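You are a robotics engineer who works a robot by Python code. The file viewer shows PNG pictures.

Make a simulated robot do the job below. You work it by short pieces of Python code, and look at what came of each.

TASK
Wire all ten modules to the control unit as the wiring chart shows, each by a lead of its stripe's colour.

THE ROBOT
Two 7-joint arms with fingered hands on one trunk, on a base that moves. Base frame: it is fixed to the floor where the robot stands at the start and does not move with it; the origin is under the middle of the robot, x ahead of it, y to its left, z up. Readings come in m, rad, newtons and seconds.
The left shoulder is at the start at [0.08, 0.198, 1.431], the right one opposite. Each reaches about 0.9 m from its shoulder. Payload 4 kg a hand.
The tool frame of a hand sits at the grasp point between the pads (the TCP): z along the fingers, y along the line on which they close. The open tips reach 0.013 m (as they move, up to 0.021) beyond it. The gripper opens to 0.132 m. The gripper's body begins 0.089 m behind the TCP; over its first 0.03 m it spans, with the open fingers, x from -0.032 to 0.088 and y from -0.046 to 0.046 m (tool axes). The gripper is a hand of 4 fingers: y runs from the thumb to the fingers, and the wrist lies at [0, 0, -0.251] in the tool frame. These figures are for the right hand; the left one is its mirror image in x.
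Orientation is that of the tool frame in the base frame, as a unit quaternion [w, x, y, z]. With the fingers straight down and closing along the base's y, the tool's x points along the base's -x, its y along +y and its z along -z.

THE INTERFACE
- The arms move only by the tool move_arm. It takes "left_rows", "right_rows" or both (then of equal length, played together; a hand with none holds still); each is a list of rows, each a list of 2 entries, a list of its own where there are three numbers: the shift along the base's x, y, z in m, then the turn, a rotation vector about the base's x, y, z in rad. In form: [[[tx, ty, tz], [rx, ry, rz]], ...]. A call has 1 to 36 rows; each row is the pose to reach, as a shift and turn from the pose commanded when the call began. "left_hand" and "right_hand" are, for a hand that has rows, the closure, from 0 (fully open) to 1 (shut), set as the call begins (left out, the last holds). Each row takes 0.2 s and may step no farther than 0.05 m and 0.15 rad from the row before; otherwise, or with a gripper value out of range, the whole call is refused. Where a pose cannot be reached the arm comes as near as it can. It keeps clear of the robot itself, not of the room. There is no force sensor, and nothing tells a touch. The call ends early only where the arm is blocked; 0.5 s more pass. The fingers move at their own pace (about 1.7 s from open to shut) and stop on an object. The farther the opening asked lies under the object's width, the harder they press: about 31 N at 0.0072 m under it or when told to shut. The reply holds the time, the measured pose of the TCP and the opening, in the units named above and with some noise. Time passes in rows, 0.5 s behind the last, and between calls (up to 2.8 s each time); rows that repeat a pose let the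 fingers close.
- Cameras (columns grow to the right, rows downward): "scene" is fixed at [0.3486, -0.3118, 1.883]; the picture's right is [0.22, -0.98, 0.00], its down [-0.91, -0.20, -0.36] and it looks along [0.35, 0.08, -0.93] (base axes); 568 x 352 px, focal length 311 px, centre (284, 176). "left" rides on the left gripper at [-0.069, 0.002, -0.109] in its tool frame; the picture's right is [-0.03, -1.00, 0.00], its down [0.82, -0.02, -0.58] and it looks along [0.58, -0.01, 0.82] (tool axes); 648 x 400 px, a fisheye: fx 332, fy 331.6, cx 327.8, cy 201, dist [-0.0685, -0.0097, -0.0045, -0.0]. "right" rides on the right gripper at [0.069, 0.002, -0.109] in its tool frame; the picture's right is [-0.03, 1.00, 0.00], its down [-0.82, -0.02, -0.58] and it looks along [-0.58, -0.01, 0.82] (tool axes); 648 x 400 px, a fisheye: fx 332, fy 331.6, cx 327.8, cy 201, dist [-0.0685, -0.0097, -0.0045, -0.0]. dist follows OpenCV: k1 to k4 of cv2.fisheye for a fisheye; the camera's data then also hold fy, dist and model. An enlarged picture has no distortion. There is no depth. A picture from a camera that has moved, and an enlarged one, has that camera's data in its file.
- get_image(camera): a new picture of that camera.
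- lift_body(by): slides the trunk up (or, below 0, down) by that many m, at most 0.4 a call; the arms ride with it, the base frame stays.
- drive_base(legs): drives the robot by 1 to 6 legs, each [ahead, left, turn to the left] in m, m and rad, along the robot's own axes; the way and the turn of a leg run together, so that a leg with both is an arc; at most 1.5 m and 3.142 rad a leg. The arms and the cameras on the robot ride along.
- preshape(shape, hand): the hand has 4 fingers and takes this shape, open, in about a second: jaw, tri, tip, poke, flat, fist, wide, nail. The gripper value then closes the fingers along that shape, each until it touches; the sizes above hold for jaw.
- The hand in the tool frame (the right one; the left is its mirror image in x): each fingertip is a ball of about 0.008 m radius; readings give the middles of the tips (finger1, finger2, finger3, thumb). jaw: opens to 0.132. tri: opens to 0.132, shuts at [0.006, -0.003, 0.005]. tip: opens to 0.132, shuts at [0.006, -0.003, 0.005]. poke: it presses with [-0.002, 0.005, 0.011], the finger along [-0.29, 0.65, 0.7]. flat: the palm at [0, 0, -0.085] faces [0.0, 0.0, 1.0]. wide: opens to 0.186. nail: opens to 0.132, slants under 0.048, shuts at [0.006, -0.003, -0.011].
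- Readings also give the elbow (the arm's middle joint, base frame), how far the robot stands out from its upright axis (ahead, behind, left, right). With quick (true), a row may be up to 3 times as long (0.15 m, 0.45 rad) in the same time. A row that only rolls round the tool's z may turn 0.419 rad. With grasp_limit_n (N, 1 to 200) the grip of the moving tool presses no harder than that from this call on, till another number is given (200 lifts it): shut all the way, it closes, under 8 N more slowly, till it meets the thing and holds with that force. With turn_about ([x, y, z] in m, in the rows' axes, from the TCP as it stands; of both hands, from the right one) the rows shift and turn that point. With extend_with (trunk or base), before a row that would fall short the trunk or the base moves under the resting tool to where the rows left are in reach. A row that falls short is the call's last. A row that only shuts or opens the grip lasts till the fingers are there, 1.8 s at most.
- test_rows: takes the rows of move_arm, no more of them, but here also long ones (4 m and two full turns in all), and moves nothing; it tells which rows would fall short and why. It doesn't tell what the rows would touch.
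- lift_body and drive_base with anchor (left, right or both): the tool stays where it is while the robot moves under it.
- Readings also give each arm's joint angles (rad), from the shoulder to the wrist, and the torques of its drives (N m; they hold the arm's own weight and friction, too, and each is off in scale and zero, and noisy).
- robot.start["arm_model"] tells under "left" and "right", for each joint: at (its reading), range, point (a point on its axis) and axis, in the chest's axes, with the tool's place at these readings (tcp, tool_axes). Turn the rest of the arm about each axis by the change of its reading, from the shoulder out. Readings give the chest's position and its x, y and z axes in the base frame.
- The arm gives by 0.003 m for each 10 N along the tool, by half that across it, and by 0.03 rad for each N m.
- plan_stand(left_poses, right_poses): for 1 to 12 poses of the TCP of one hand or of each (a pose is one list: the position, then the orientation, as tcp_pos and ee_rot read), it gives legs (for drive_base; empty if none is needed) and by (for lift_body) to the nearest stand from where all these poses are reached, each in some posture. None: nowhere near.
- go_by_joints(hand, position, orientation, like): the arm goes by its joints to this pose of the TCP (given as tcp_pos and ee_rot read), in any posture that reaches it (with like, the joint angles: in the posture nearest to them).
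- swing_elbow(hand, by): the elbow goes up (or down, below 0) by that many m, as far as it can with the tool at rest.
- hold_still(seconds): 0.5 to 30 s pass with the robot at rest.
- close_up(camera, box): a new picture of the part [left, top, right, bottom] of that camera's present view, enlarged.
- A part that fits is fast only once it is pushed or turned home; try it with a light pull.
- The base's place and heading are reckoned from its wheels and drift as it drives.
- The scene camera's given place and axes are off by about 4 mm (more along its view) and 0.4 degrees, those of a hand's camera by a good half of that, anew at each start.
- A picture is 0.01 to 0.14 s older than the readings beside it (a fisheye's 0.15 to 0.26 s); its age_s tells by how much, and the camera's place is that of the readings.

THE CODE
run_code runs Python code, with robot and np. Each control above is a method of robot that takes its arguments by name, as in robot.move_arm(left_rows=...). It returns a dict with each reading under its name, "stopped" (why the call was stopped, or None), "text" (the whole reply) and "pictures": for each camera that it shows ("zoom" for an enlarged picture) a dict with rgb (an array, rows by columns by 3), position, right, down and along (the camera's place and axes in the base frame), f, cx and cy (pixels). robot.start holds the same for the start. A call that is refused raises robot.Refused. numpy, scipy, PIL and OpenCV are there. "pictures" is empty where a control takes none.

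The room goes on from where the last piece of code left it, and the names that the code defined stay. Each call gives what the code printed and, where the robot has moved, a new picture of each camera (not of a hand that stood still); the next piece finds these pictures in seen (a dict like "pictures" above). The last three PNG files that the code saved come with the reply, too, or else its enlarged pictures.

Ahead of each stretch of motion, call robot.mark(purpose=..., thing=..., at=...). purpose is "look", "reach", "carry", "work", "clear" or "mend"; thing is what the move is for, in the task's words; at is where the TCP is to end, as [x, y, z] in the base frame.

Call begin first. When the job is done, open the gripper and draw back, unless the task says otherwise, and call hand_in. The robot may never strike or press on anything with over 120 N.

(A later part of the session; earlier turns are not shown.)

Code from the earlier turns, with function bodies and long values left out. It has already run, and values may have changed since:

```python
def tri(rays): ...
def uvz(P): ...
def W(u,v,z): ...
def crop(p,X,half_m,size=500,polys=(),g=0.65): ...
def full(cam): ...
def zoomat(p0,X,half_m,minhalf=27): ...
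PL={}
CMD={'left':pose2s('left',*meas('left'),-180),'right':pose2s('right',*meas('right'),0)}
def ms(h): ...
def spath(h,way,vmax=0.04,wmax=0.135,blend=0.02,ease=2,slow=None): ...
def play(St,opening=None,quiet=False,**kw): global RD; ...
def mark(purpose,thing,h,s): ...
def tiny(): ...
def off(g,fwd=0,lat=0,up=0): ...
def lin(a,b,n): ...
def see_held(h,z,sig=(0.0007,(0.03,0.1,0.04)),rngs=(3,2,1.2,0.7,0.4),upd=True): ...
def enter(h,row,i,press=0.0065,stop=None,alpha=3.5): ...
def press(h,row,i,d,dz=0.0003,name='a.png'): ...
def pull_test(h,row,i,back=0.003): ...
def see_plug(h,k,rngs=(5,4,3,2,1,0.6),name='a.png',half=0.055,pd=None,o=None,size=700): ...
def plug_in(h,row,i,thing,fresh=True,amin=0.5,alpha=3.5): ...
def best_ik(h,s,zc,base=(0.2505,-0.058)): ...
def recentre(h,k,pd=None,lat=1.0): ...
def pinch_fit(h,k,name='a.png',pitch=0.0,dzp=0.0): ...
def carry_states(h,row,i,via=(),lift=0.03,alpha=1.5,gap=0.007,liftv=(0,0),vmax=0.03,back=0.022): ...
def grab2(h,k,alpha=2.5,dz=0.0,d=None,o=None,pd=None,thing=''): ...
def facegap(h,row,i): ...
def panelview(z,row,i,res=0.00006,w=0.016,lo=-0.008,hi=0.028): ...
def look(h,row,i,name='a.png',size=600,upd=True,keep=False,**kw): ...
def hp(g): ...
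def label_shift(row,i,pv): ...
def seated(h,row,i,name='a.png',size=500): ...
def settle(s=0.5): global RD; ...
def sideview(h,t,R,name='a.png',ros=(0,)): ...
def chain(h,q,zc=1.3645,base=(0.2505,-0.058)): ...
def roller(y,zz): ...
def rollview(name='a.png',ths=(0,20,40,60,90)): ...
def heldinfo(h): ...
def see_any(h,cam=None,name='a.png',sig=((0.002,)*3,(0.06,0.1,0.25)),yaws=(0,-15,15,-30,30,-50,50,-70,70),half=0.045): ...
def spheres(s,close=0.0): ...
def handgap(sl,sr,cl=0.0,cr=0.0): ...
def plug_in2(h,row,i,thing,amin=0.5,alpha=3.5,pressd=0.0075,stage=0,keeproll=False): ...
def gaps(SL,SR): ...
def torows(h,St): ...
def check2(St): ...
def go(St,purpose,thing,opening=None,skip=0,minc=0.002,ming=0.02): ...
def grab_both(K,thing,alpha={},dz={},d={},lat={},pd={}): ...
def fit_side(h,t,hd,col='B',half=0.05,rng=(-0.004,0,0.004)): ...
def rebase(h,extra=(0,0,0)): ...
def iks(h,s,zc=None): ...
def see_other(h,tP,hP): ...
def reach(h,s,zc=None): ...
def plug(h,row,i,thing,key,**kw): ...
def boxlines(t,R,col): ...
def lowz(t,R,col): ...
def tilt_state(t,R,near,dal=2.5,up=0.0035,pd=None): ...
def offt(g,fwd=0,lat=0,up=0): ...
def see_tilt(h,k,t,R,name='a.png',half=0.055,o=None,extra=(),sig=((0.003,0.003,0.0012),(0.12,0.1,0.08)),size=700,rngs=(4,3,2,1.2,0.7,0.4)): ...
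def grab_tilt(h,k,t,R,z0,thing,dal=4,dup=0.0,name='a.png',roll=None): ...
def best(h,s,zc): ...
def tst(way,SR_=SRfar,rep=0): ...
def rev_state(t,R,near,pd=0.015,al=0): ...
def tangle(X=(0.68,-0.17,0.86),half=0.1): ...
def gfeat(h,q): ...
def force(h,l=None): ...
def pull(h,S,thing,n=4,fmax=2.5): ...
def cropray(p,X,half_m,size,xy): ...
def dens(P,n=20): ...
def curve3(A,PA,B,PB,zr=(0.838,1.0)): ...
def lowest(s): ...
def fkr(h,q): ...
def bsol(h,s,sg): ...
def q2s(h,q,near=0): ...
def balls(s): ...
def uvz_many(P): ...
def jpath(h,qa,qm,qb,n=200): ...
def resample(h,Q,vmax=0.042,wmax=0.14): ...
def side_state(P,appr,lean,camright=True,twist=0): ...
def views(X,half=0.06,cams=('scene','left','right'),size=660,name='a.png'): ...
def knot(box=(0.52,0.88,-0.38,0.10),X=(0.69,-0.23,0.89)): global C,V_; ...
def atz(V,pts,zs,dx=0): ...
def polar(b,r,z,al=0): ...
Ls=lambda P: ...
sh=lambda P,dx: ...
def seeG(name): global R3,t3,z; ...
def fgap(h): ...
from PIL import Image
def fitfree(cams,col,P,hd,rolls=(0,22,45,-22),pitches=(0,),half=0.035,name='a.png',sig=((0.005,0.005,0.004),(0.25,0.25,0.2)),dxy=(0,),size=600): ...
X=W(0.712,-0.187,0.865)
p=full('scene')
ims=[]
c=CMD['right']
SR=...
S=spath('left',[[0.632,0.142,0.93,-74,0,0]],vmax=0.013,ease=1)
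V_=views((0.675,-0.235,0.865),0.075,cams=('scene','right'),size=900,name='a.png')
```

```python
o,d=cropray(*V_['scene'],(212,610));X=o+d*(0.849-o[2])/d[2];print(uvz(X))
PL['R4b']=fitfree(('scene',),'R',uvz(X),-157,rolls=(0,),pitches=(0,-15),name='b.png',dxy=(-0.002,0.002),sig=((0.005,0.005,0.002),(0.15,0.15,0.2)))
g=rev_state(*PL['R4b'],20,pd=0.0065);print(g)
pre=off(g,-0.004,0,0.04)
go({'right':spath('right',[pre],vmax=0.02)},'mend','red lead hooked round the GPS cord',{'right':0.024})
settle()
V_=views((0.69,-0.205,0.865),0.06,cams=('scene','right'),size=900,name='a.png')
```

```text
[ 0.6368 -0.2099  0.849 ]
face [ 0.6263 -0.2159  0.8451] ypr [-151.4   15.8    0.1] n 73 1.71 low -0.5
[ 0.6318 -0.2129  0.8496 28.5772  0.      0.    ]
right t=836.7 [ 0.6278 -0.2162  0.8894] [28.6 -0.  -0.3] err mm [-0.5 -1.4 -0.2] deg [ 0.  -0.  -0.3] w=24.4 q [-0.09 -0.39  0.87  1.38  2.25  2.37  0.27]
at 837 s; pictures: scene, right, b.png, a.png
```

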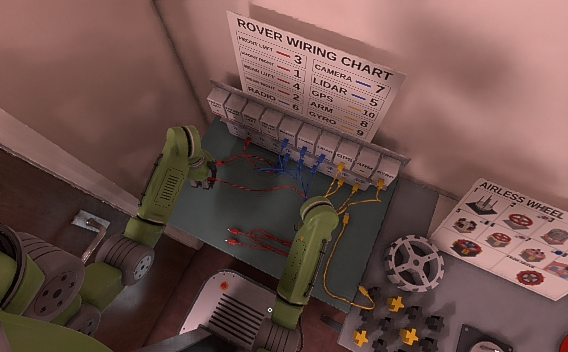

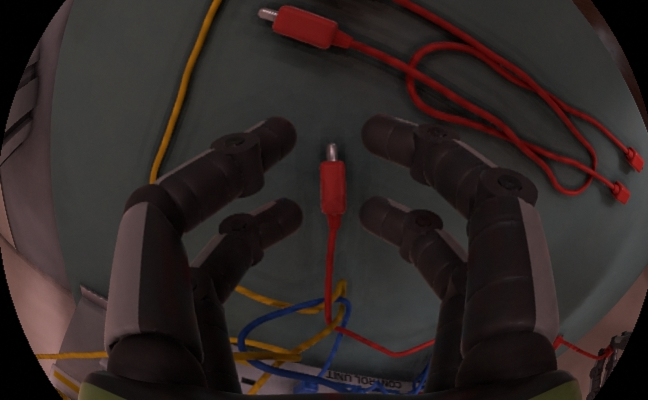

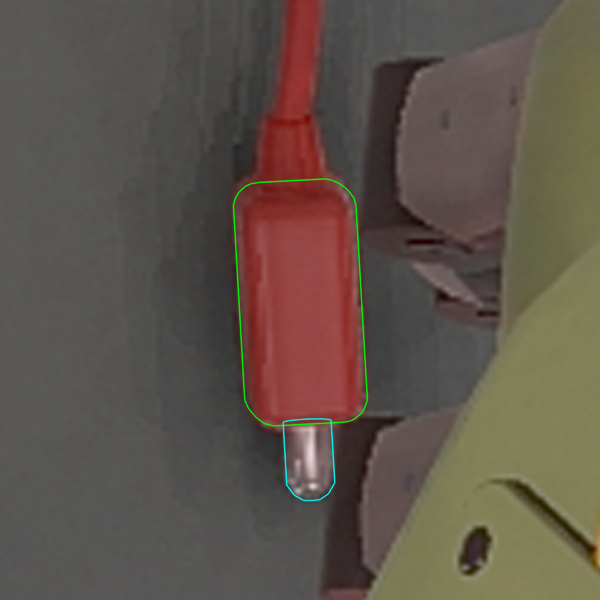

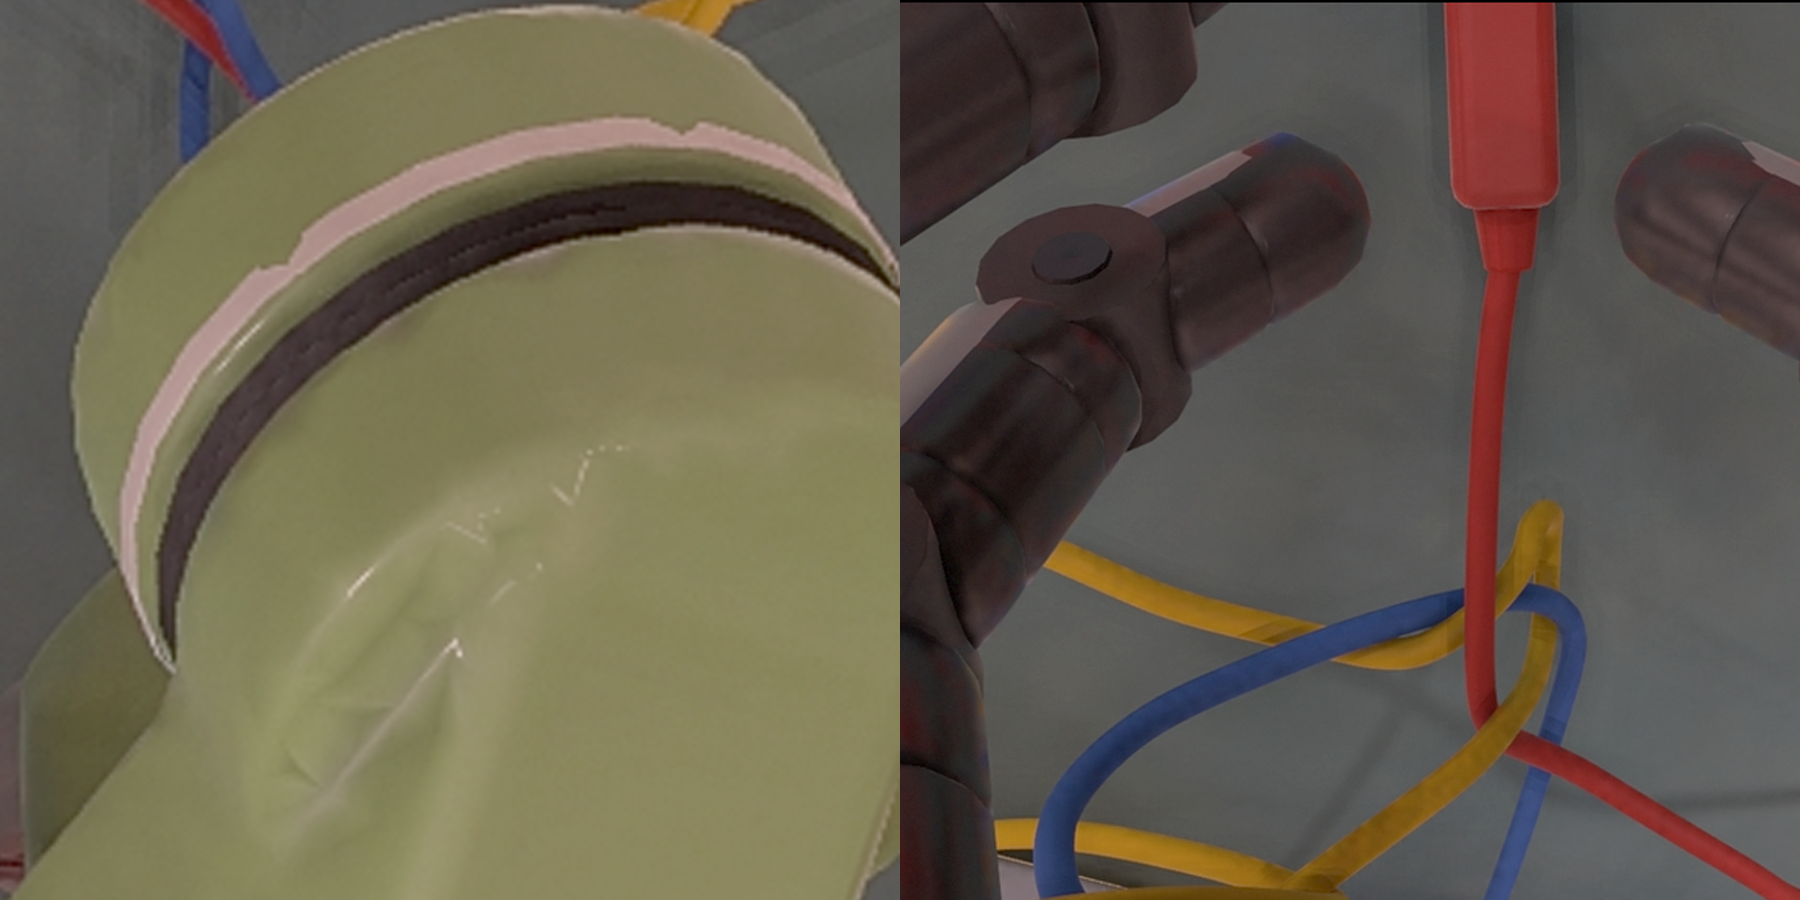

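```python
R_=V_['right']
p=full('scene');Xs=W(0.675,-0.235,0.865);S_=(zoomat(p,Xs,0.075),Xs,0.075,900)
print('Y3u');c=curve3(S_,[(330,95),(280,112),(230,125),(190,100),(150,72),(140,130),(150,190)],R_,sh([(1290,885),(1350,840),(1420,785),(1490,735),(1530,680),(1546,620),(1548,560),(1548,515)],900))
print('Y3l');c=curve3(S_,[(168,212),(200,190),(250,163),(330,160),(420,172),(490,185)],R_,sh([(1548,515),(1525,560),(1490,605),(1440,648),(1390,657),(1300,635),(1200,610),(1060,555)],900))
print('B3l');c=curve3(S_,[(115,30),(125,95),(160,135),(200,160),(260,182),(330,185),(420,187),(490,195)],R_,sh([(1497,895),(1530,790),(1560,700),(1574,640),(1555,605),(1520,597),(1460,603),(1350,630),(1230,675),(1130,730),(1070,800),(1055,880)],900))
print('R4');c=curve3(S_,[(205,470),(215,350),(220,220),(215,150),(200,70),(165,20)],R_,sh([(1505,275),(1490,380),(1482,520),(1480,650),(1487,720),(1520,745),(1600,785),(1700,845),(1795,895)],900))
PL['R4b']=fitfree(('right',),'R',uvz(PL['R4b'][0]-0.014*PL['R4b'][1][:,0]),-152,rolls=(0,),pitches=(0,-12,-25),name='b.png',dxy=(-0.002,0.002),sig=((0.005,0.005,0.002),(0.15,0.15,0.2)))
```

```text
Y3u
   (330, 95) [array([ 0.7098, -0.1942,  0.9076])]
   (280, 112) [array([ 0.7055, -0.1877,  0.9015])]
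   (230, 125) [array([ 0.7017, -0.181 ,  0.8955])]
   (190, 100) [array([ 0.706 , -0.1725,  0.884 ])]
   (150, 72) [array([ 0.713 , -0.1633,  0.8654])]
   (140, 130) [array([ 0.7066, -0.1652,  0.8525])]
   (150, 190) [array([ 0.6957, -0.1715,  0.8597])]
Y3l
   (168, 212) [array([ 0.6912, -0.1761,  0.8677])]
   (200, 190) [array([ 0.6949, -0.1798,  0.8755])]
   (250, 163) [array([ 0.7007, -0.1858,  0.8826])]
   (330, 160) [array([ 0.7071, -0.1974,  0.882 ])]
   (420, 172) [array([ 0.7126, -0.2118,  0.8788])]
   (490, 185) [array([ 0.7167, -0.2233,  0.8751])]
B3l
   (115, 30) [array([ 0.7187, -0.1546,  0.8607]), array([ 0.7197, -0.1542,  0.857 ])]
   (125, 95) []
   (160, 135) [array([ 0.6967, -0.1709,  0.8899]), array([ 0.7028, -0.1694,  0.868 ])]
   (200, 160) [array([ 0.6903, -0.1795,  0.9087]), array([ 0.7006, -0.1775,  0.8721])]
   (260, 182) [array([ 0.6996, -0.1884,  0.8785])]
   (330, 185) [array([ 0.7027, -0.1994,  0.8839])]
   (420, 187) [array([ 0.7061, -0.213 ,  0.8929])]
   (490, 195) [array([ 0.7059, -0.2241,  0.9061])]
R4
   (205, 470) [array([ 0.6365, -0.2019,  0.9411])]
   (215, 350) [array([ 0.6732, -0.1929,  0.8665]), array([ 0.6587, -0.195 ,  0.9239])]
   (220, 220) [array([ 0.6899, -0.1853,  0.8819]), array([ 0.6839, -0.1863,  0.9038])]
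   (215, 150) [array([ 0.7012, -0.1796,  0.8794]), array([ 0.6972, -0.1803,  0.8936])]
   (200, 70) [array([ 0.7188, -0.1705,  0.8592]), array([ 0.7118, -0.1719,  0.8831])]
   (165, 20) [array([ 0.7181, -0.163 ,  0.8805])]
face [ 0.6294 -0.2131  0.8404] ypr [-150.4   15.5    0.6] n 81 0.43 low -5.3
at 837 s; pictures: b.png
```

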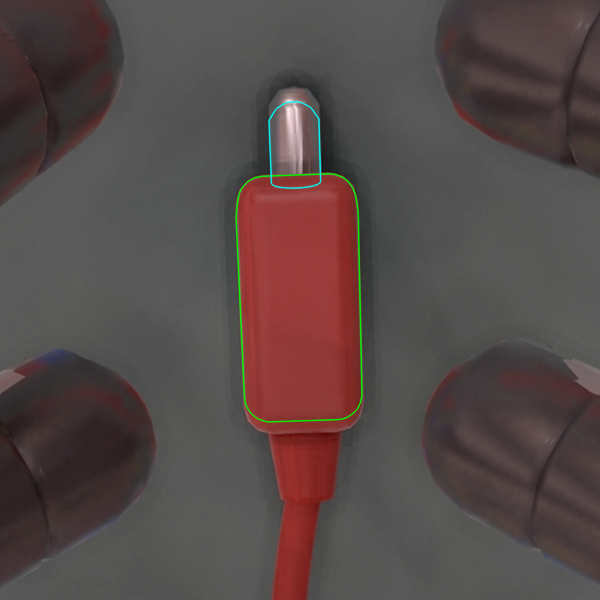

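```python
g=np.array([0.6322,-0.2122,0.851,29,0,0])
S=spath('right',[off(g,0,0,0.016),g],vmax=0.016,blend=0.005,ease=0,slow=(0.012,0.005))
mark('mend','red lead hooked round the GPS cord','right',g);play({'right':S},quiet=True);print(force('right'))
play({'right':[g]*3},{'right':0.0063},quiet=True);print(fgap('right'))
a=np.array([0.655,-0.222,0.893,30,0,0])
sL=CMD['left']+[-0.002,0.006,0.012,0,0,0]
SR=spath('right',[g+[0.003,0,0.012,0,0,0],a],vmax=0.01,ease=1)
play({'right':SR,'left':np.array(lin(CMD['left'],sL,len(SR)))});print(fgap('right'))
V_=views((0.695,-0.198,0.89),0.055,cams=('scene','right'),size=900,name='a.png')
```

```text
[ 0.7  0.4 -1. ]
(np.float64(24.3), np.float64(11.4))
right t=841.9 [ 0.6543 -0.223   0.8933] [29.6 -0.1 -0.2] err mm [-0.7 -1.   0.3] deg [-0.4 -0.1 -0.2] w=7.1 q [-0.06 -0.29  0.85  1.3   2.25  2.37  0.22]
left t=841.9 [0.6305 0.1473 0.9424] [-74.   -0.   -0.3] err mm [ 0.5 -0.7  0.4] deg [ 0.  -0.  -0.3] w=5.8 q [ 0.07 -0.54  1.33  1.07  2.25  2.38 -0.68]
(np.float64(25.6), np.float64(13.2))
at 843 s; pictures: scene, right, left, a.png
```

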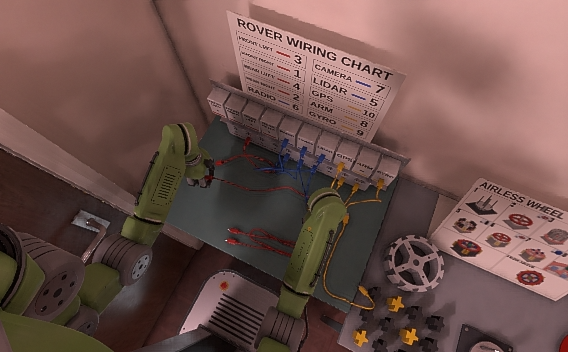

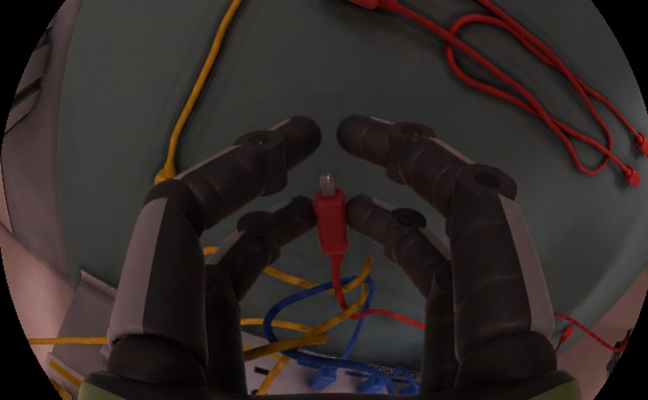

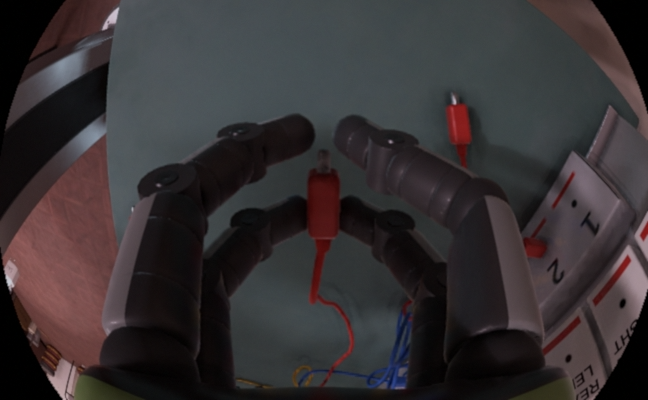

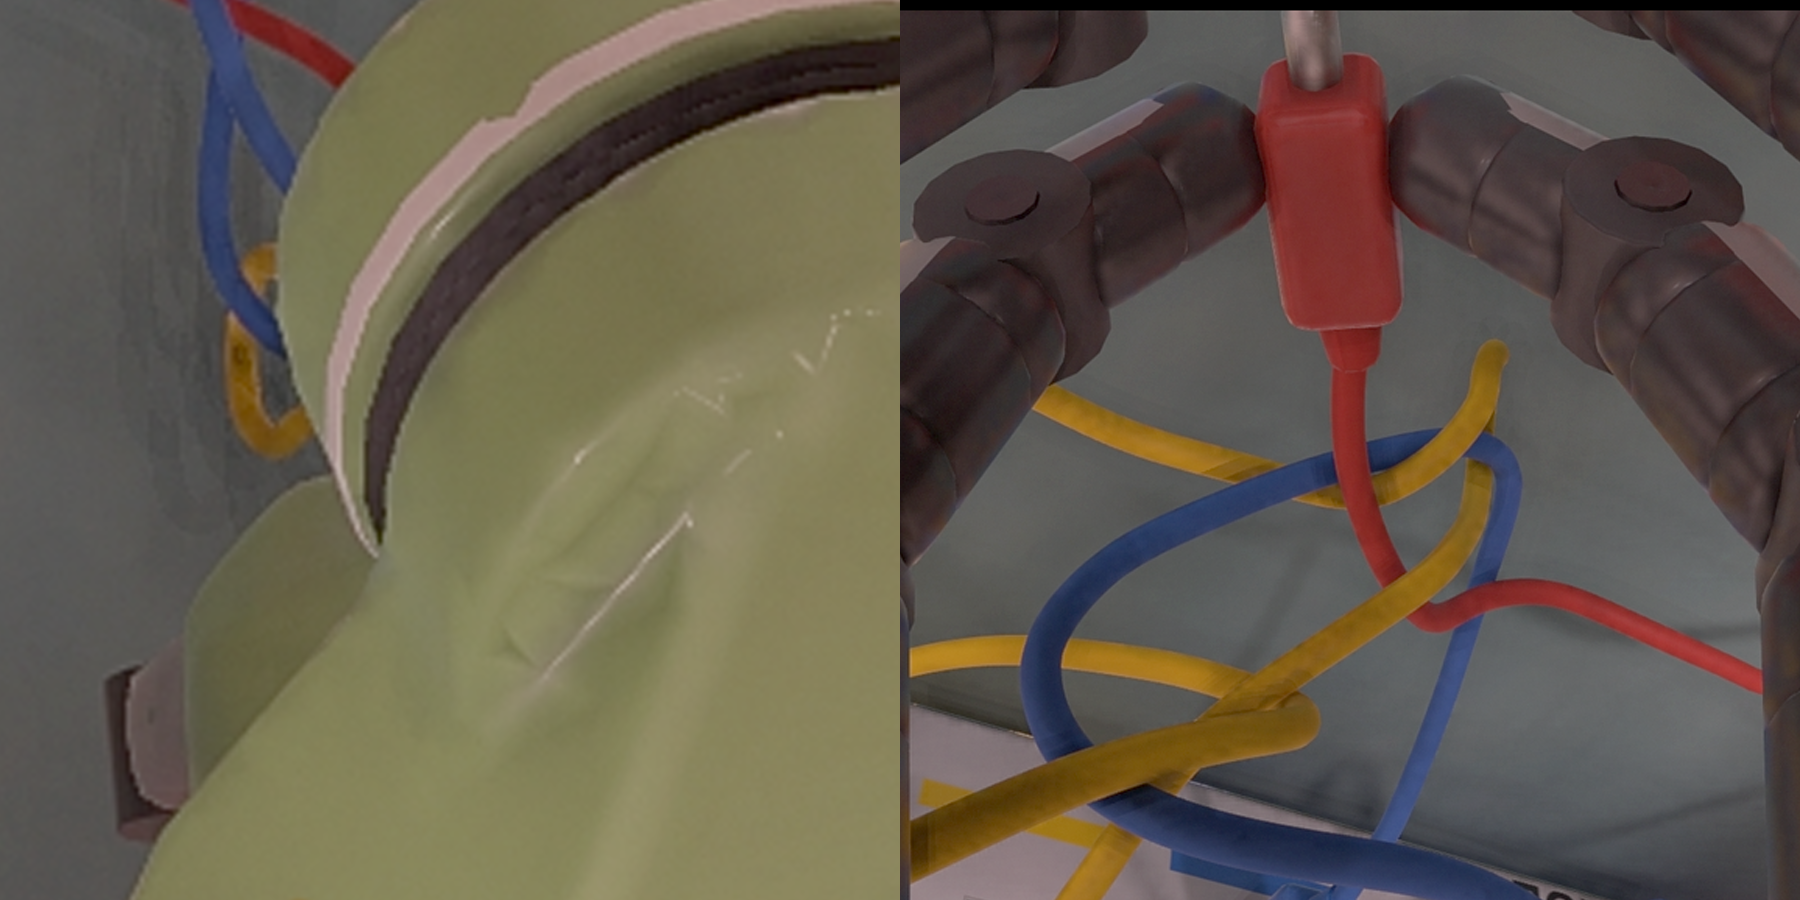

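```python
R2_=V_['right'];m=ms('right')
t,R=fitfree(('right',),'R',off(m,0.0075,0,-0.003)[:3],-148,rolls=(0,),pitches=(-15,0,15,30),name='b.png',dxy=(0,),sig=((0.002,0.002,0.002),(0.1,0.3,0.1)))
print('rear',uvz(t-0.0276*R[:,0]).round(4),'boot',uvz(t-0.036*R[:,0]).round(4))
print('Y3u');atz(R2_,[(1470,530),(1420,590),(1340,640),(1270,685)],(0.885,0.895,0.905,0.915),900)
print('low');atz(R2_,[(1420,470),(1370,497),(1300,490),(1400,445),(1300,468),(1200,505)],(0.875,0.882,0.89),900)
c=curve3(R2_,sh([(1470,530),(1420,590),(1340,640),(1270,685)],900),R_,sh([(1290,885),(1350,840),(1420,785),(1490,735),(1530,680),(1546,620),(1548,560),(1548,515)],900))
c=curve3(R2_,sh([(1400,445),(1300,468),(1200,505),(1100,570),(1045,650)],900),R_,sh([(1555,605),(1520,597),(1460,603),(1350,630),(1230,675),(1130,730),(1070,800),(1055,880)],900))
```

```text
face [ 0.6501 -0.2256  0.8858] ypr [-144.5   13.1    2.6] n 45 1.42 low 39.9
rear [ 0.6719 -0.2099  0.8921] boot [ 0.6786 -0.2052  0.894 ]
Y3u
(1470, 530) [(np.float64(0.7063), np.float64(-0.1731), np.float64(0.885)), (np.float64(0.6957), np.float64(-0.1807), np.float64(0.895)), (np.float64(0.6851), np.float64(-0.1884), np.float64(0.905)), (np.float64(0.6746), np.float64(-0.196), np.float64(0.915))]
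(1420, 590) [(np.float64(0.7208), np.float64(-0.1723), np.float64(0.885)), (np.float64(0.709), np.float64(-0.18), np.float64(0.895)), (np.float64(0.6972), np.float64(-0.1877), np.float64(0.905)), (np.float64(0.6854), np.float64(-0.1954), np.float64(0.915))]
(1340, 640) [(np.float64(0.7365), np.float64(-0.1764), np.float64(0.885)), (np.float64(0.7234), np.float64(-0.1838), np.float64(0.895)), (np.float64(0.7102), np.float64(-0.1911), np.float64(0.905)), (np.float64(0.6971), np.float64(-0.1985), np.float64(0.915))]
(1270, 685) [(np.float64(0.7514), np.float64(-0.1801), np.float64(0.885)), (np.float64(0.7371), np.float64(-0.1871), np.float64(0.895)), (np.float64(0.7227), np.float64(-0.1942), np.float64(0.905)), (np.float64(0.7083), np.float64(-0.2012), np.float64(0.915))]
low
(1420, 470) [(np.float64(0.7091), np.float64(-0.1786), np.float64(0.875)), (np.float64(0.7021), np.float64(-0.1832), np.float64(0.882)), (np.float64(0.6941), np.float64(-0.1885), np.float64(0.89))]
(1370, 497) [(np.float64(0.7175), np.float64(-0.1819), np.float64(0.875)), (np.float64(0.71), np.float64(-0.1863), np.float64(0.882)), (np.float64(0.7015), np.float64(-0.1914), np.float64(0.89))]
(1300, 490) [(np.float64(0.7209), np.float64(-0.1913), np.float64(0.875)), (np.float64(0.7133), np.float64(-0.1953), np.float64(0.882)), (np.float64(0.7046), np.float64(-0.1998), np.float64(0.89))]
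(1400, 445) [(np.float64(0.706), np.float64(-0.1837), np.float64(0.875)), (np.float64(0.6991), np.float64(-0.188), np.float64(0.882)), (np.float64(0.6913), np.float64(-0.193), np.float64(0.89))]
(1300, 468) [(np.float64(0.7168), np.float64(-0.1935), np.float64(0.875)), (np.float64(0.7094), np.float64(-0.1974), np.float64(0.882)), (np.float64(0.7009), np.float64(-0.2017), np.float64(0.89))]
(1200, 505) [(np.float64(0.7307), np.float64(-0.2024), np.float64(0.875)), (np.float64(0.7225), np.float64(-0.2057), np.float64(0.882)), (np.float64(0.7132), np.float64(-0.2095), np.float64(0.89))]
   (570, 530) [array([ 0.7051, -0.174 ,  0.8862])]
   (520, 590) []
   (440, 640) []
   (370, 685) []
   (500, 445) [array([ 0.7399, -0.162 ,  0.8402])]
   (400, 468) [array([ 0.6226, -0.2421,  0.9639])]
   (300, 505) [array([ 0.6422, -0.2386,  0.9509])]
   (200, 570) [array([ 0.6822, -0.2313,  0.9272])]
   (145, 650) [array([ 0.7237, -0.2232,  0.9086])]
at 843 s; pictures: b.png
```

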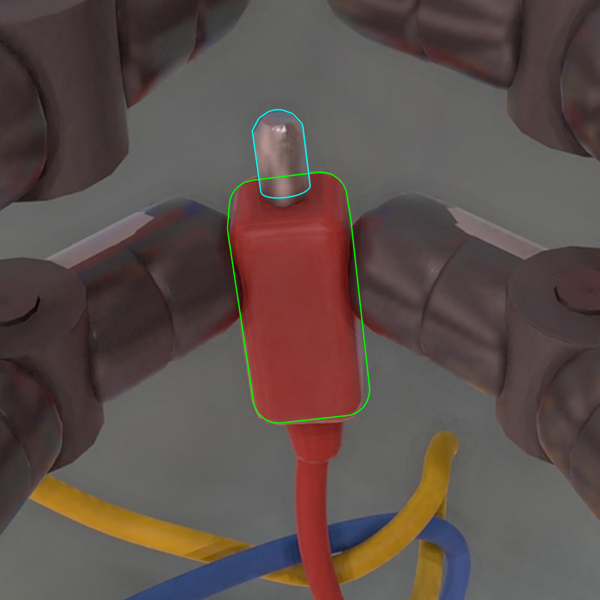

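```python
sL=np.array([0.628,0.152,0.965,-76,20,0]);sR=CMD['right']+[0.006,0.003,0.002,0,0,0]
SL=spath('left',[sL],vmax=0.012,wmax=0.08,ease=1)
go({'left':SL,'right':np.array(lin(CMD['right'],sR,len(SL)))},'mend','red lead hooked round the GPS cord');settle()
print(force('left'),force('right'))
V_=views((0.695,-0.198,0.89),0.045,cams=('left','right'),size=900,name='a.png')
```

```text
left t=845.2 [0.6292 0.1521 0.9642] [-75.7  20.    0. ] err mm [ 1.2  0.1 -0.8] deg [0.3 0.  0. ] w=6.4 q [ 0.32 -0.55  1.3   1.13  2.59  2.42 -0.87]
right t=845.2 [ 0.6605 -0.2207  0.8945] [29.6 -0.1 -0.2] err mm [-0.5 -1.7 -0.5] deg [-0.4 -0.1 -0.2] w=5.7 q [-0.07 -0.26  0.84  1.28  2.25  2.37  0.23]
[0.1 1.  0.8] [-0.1 -0.  -0.4]
at 846 s; pictures: scene, right, left, a.png
```

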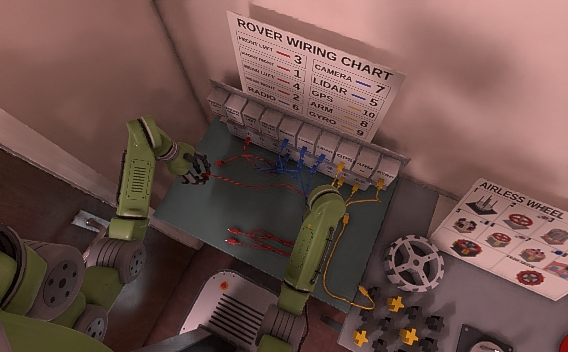

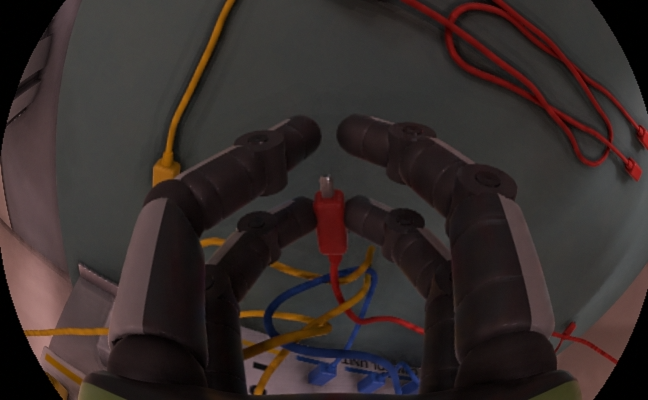

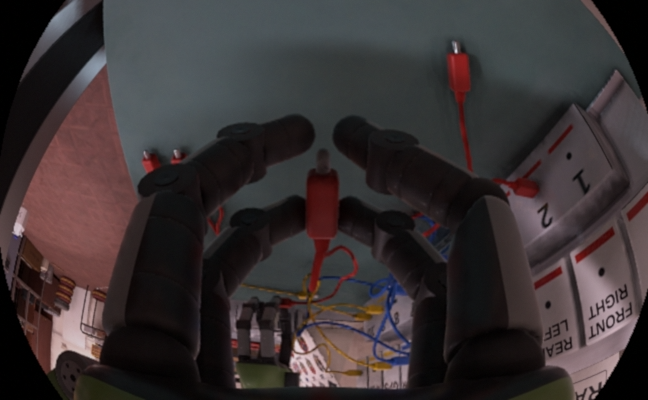

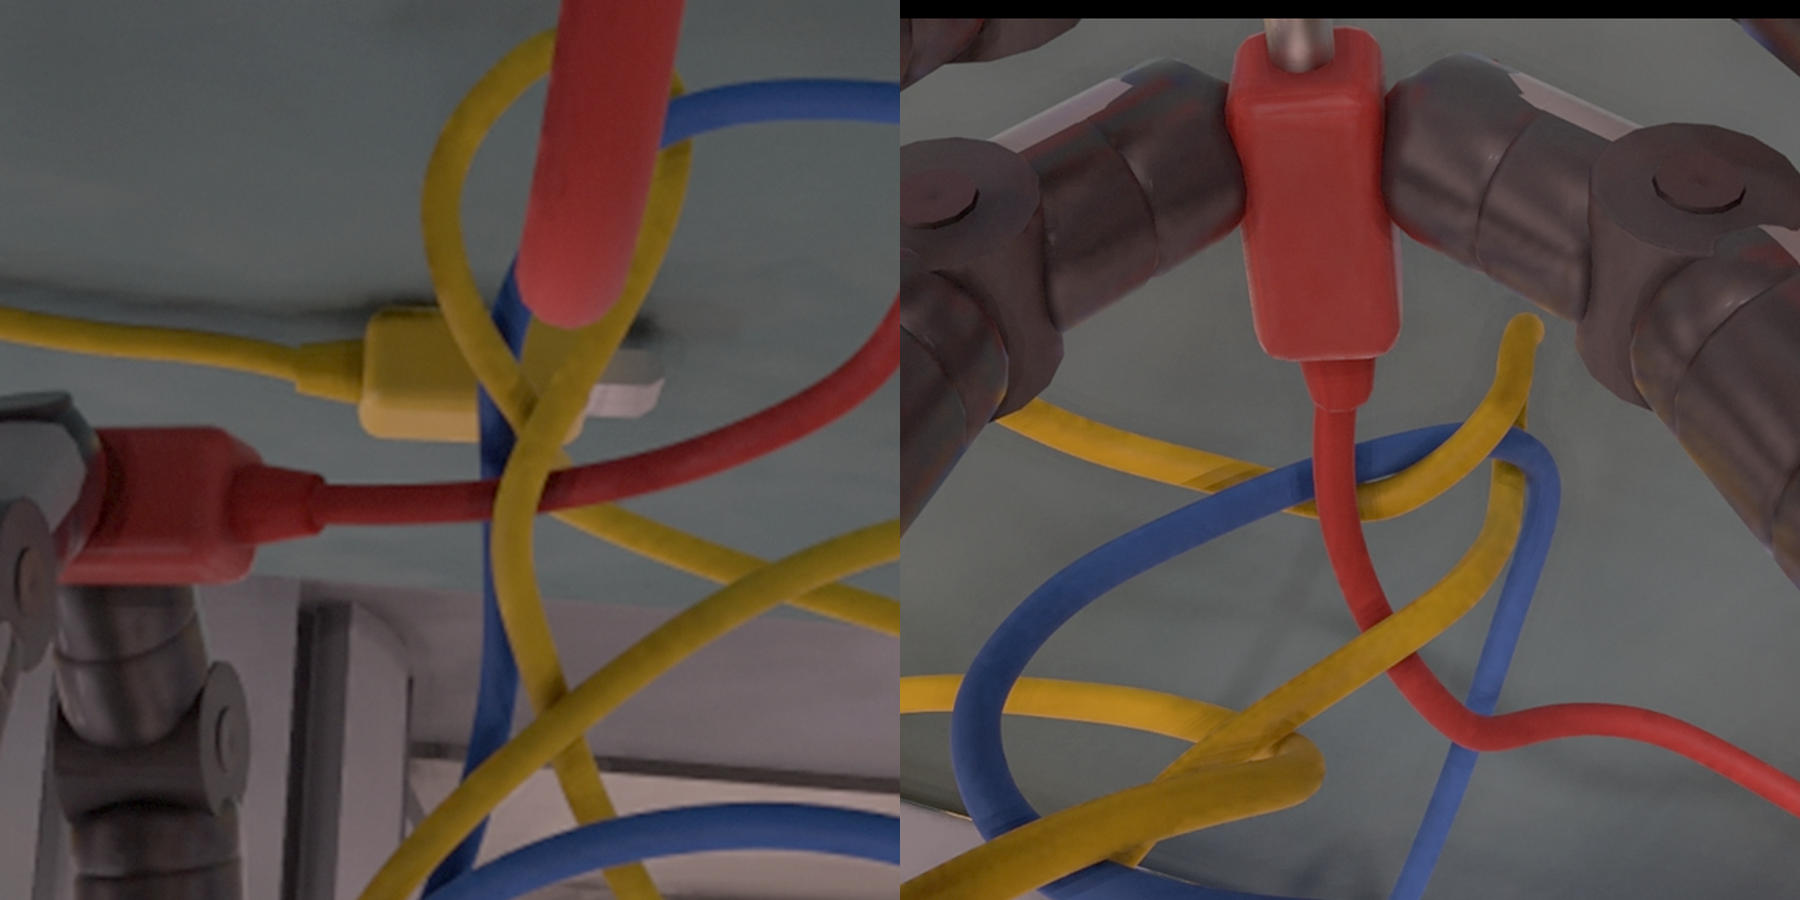

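```python
L_=V_['left'];R_=V_['right']
print('Y3u');c=curve3(R_,sh([(1505,520),(1470,585),(1400,635),(1330,680),(1260,725),(1200,760)],900),L_,[(675,150),(655,250),(600,360),(545,430),(515,510),(520,600),(550,700),(590,800),(635,895)])
print('Y3l');c=curve3(R_,sh([(1500,400),(1450,465),(1400,497),(1320,508),(1230,478),(1130,445)],900),L_,[(445,230),(465,320),(510,400),(560,480),(600,525),(700,562),(890,618)])
print('B3l');c=curve3(R_,sh([(1420,445),(1330,475),(1230,510),(1120,560),(1030,625),(980,720)],900),L_,[(530,270),(505,330),(495,420),(498,560),(495,700),(470,820),(445,890)])
print('R4');c=curve3(R_,sh([(1335,410),(1336,500),(1350,580),(1380,630),(1430,695),(1480,735)],900),L_,[(322,502),(420,503),(560,490),(700,455),(820,400),(895,335)])
print('rear',uvz(tri([cropray(*R_,(1337-900,352)),cropray(*L_,(245,502))])[0]),'boot',uvz(tri([cropray(*R_,(1336-900,408)),cropray(*L_,(322,502))])[0]))
print('Y2');c=curve3(R_,sh([(1310,765),(1200,797),(1050,840),(950,880)],900),L_,[(895,535),(780,580),(650,660),(560,725),(460,805),(380,895)])
```

```text
Y3u
   (605, 520) [array([ 0.7088, -0.1694,  0.877 ])]
   (570, 585) [array([ 0.6994, -0.1818,  0.8973])]
   (500, 635) [array([ 0.7008, -0.1895,  0.905 ])]
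   (430, 680) [array([ 0.7041, -0.1954,  0.9101])]
   (360, 725) [array([ 0.7076, -0.2008,  0.9143])]
   (300, 760) [array([ 0.7107, -0.2053,  0.9176])]
Y3l
   (600, 400) [array([ 0.6914, -0.1812,  0.8783])]
   (550, 465) [array([ 0.6961, -0.1852,  0.8855])]
   (500, 497) [array([ 0.6999, -0.1892,  0.8886])]
   (420, 508) [array([ 0.7042, -0.1964,  0.8899])]
   (330, 478) [array([ 0.7068, -0.2055,  0.8877])]
   (230, 445) [array([ 0.7097, -0.2158,  0.8852])]
B3l
   (520, 445) [array([ 0.6979, -0.1876,  0.8824])]
   (430, 475) [array([ 0.6996, -0.1977,  0.8895])]
   (330, 510) [array([ 0.7024, -0.2073,  0.8957])]
   (220, 560) [array([ 0.7049, -0.2172,  0.9039])]
   (130, 625) [array([ 0.7054, -0.2247,  0.9134])]
   (80, 720) []
R4
   (435, 410) [array([ 0.6867, -0.2042,  0.8943])]
   (436, 500) [array([ 0.6973, -0.1983,  0.8947])]
   (450, 580) [array([ 0.7077, -0.1909,  0.8944])]
   (480, 630) [array([ 0.7137, -0.1839,  0.894 ])]
   (530, 695) [array([ 0.7241, -0.1714,  0.8914])]
   (580, 735) []
rear [ 0.6777 -0.2083  0.8949] boot [ 0.6845 -0.2049  0.895 ]
Y2
   (410, 765) [array([ 0.7254, -0.1861,  0.904 ]), array([ 0.6972, -0.2013,  0.9245])]
   (300, 797) []
   (150, 840) []
   (50, 880) []
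at 846 s; pictures: none, as the robot has not moved
```

```python
c=CMD['right'];a=c+[0.008,0.002,0.011,0,0,0];b=c+[0.028,0.011,0.011,0,0,0];d=b+[0.002,0.001,-0.017,0,0,0]
mark('mend','red lead hooked round the GPS cord','right',d)
play({'right':np.array(lin(c,a,2)+lin(a,b,4)+[b]+lin(b,d,4))});print(force('right'))
V_=views((0.705,-0.195,0.893),0.04,cams=('left','right'),size=900,name='a.png')
```

```text
right t=848.6 [ 0.6918 -0.208   0.8893] [29.6 -0.1 -0.2] err mm [ 0.8 -1.   0.3] deg [-0.4 -0.1 -0.2] w=6.2 q [-0.09 -0.13  0.77  1.19  2.28  2.32  0.29]
[ 0.6  0.2 -0.6]
at 849 s; pictures: scene, right, a.png
```

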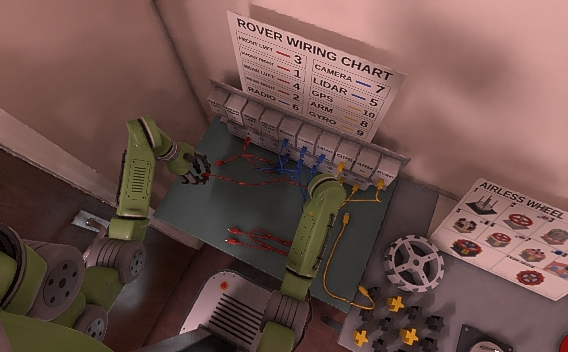

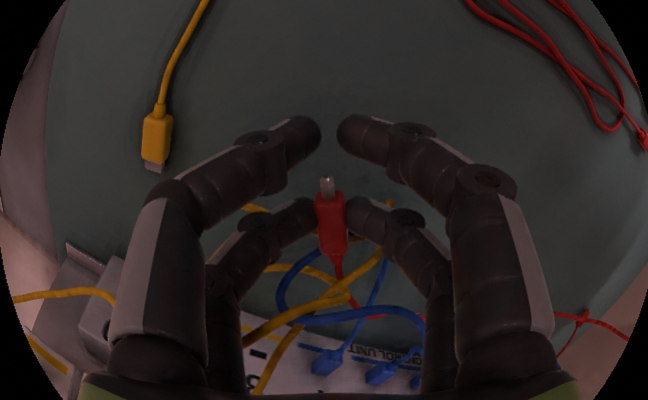

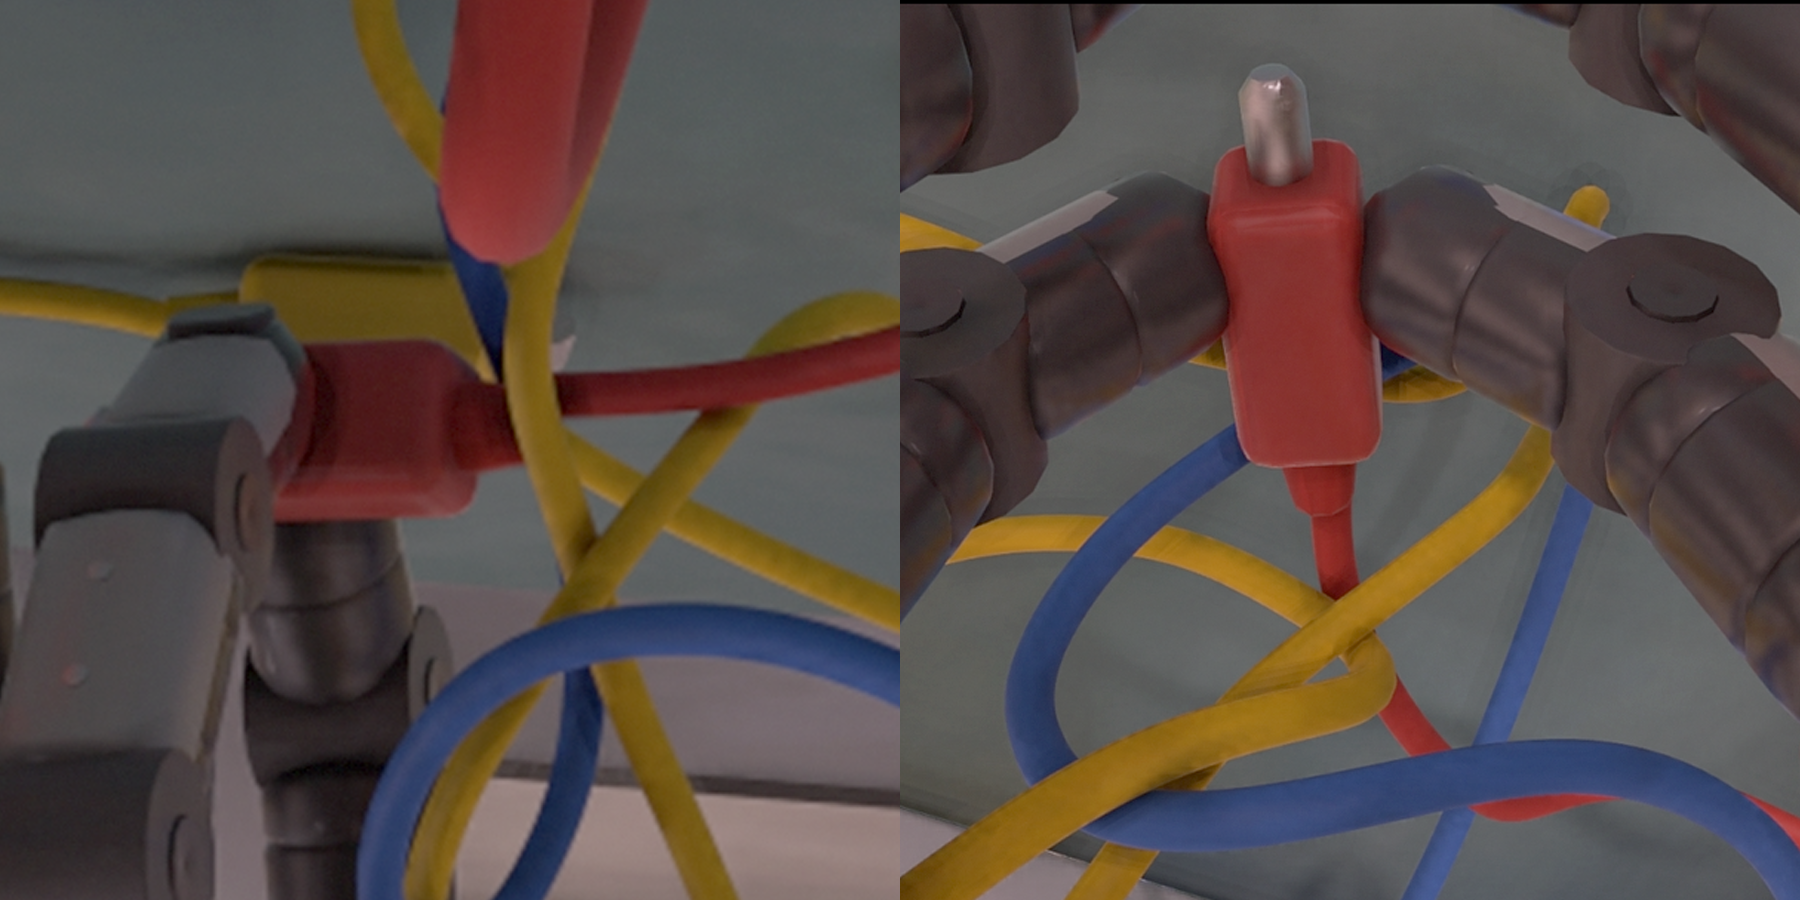

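```python
L_=V_['left'];R_=V_['right']
print('Y3u');c=curve3(R_,sh([(1530,470),(1470,525),(1400,580),(1340,620),(1270,668),(1220,705)],900),L_,[(600,130),(560,230),(532,300),(530,400),(550,480),(580,570),(620,670),(670,800),(712,895)])
print('Y3l');c=curve3(R_,sh([(1460,388),(1410,392),(1385,390),(1210,355)],900),L_,[(370,0),(390,80),(440,170),(480,260),(520,370),(580,460),(680,518),(890,605)])
print('B3l');c=curve3(R_,sh([(1395,352),(1235,445),(1150,505),(1075,585),(1035,670),(1040,760)],900),L_,[(455,230),(485,300),(495,370),(530,470),(570,580),(582,700),(565,810),(520,890)])
print('R4');c=curve3(R_,sh([(1330,515),(1337,580),(1400,705),(1440,755)],900),L_,[(500,420),(570,398),(700,385),(820,362),(895,348)])
print('rear top edge',uvz(tri([cropray(*R_,(1315-900,465)),cropray(*L_,(465,505))])[0]))
print('Y2');c=curve3(R_,sh([(1000,535),(1100,532),(1200,555),(1300,605),(1375,670),(1330,705),(1200,745),(1050,810)],900),L_,[(895,315),(830,308),(770,345),(720,425),(650,510),(580,590),(500,700),(440,810),(425,890)])
```

```text
Y3u
   (630, 470) [array([ 0.7086, -0.1718,  0.8812])]
   (570, 525) [array([ 0.7086, -0.18  ,  0.8921])]
   (500, 580) [array([ 0.7123, -0.1858,  0.8985])]
   (440, 620) [array([ 0.7155, -0.1903,  0.9025])]
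   (370, 668) [array([ 0.7193, -0.1952,  0.9068])]
   (320, 705) [array([ 0.722 , -0.1985,  0.91  ])]
Y3l
   (560, 388) [array([ 0.704 , -0.1827,  0.8793])]
   (510, 392) [array([ 0.7061, -0.1871,  0.88  ])]
   (485, 390) [array([ 0.707 , -0.1894,  0.8801])]
   (310, 355) [array([ 0.7125, -0.2057,  0.8783])]
B3l
   (495, 352) [array([ 0.7046, -0.1895,  0.877 ])]
   (335, 445) [array([ 0.713 , -0.2024,  0.8888])]
   (250, 505) [array([ 0.7178, -0.2083,  0.8949])]
   (175, 585) [array([ 0.7216, -0.213 ,  0.9031])]
   (135, 670) [array([ 0.7222, -0.2152,  0.9126])]
   (140, 760) [array([ 0.7182, -0.215 ,  0.9237])]
R4
   (430, 515) [array([ 0.7167, -0.1903,  0.8887])]
   (437, 580) [array([ 0.7247, -0.185 ,  0.8885])]
   (500, 705) [array([ 0.738 , -0.1699,  0.8888])]
   (540, 755) []
rear top edge [ 0.7066 -0.1981  0.8962]
Y2
   (100, 535) [array([ 0.7198, -0.2209,  0.9025])]
   (200, 532) [array([ 0.7448, -0.2031,  0.8738]), array([ 0.7325, -0.2074,  0.8857])]
   (300, 555) [array([ 0.7379, -0.1941,  0.8787]), array([ 0.7334, -0.1961,  0.8831])]
   (400, 605) [array([ 0.7372, -0.1823,  0.8812]), array([ 0.7289, -0.1869,  0.8893])]
   (475, 670) [array([ 0.7388, -0.1723,  0.8848]), array([ 0.7146, -0.1875,  0.9075])]
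   (430, 705) [array([ 0.7082, -0.1958,  0.9184])]
   (300, 745) [array([ 0.7071, -0.2072,  0.9268])]
   (150, 810) []
at 849 s; pictures: none, as the robot has not moved
```

```python
c=CMD['right'];a=off(c,0.001,0.002,0.006);b=off(a,0.005,0,0);d=off(b,0.0,-0.003,-0.014);e=off(d,0.008,0,0)
mark('mend','red lead hooked round the GPS cord','right',e)
play({'right':np.array(lin(c,a,2)+lin(a,b,2)+[b]+lin(b,d,3)+[d]+lin(d,e,3))});print(force('right'))
V_=views((0.715,-0.19,0.887),0.04,cams=('left','right'),size=900,name='a.png')
```

```text
right t=851.6 [ 0.7032 -0.2018  0.8802] [29.7 -0.1 -0.3] err mm [-0.5 -0.9 -0.8] deg [-0.3 -0.1 -0.3] w=6.2 q [-0.11 -0.06  0.71  1.16  2.32  2.27  0.34]
[ 1.1  0.4 -1.3]
at 852 s; pictures: scene, right, a.png
```

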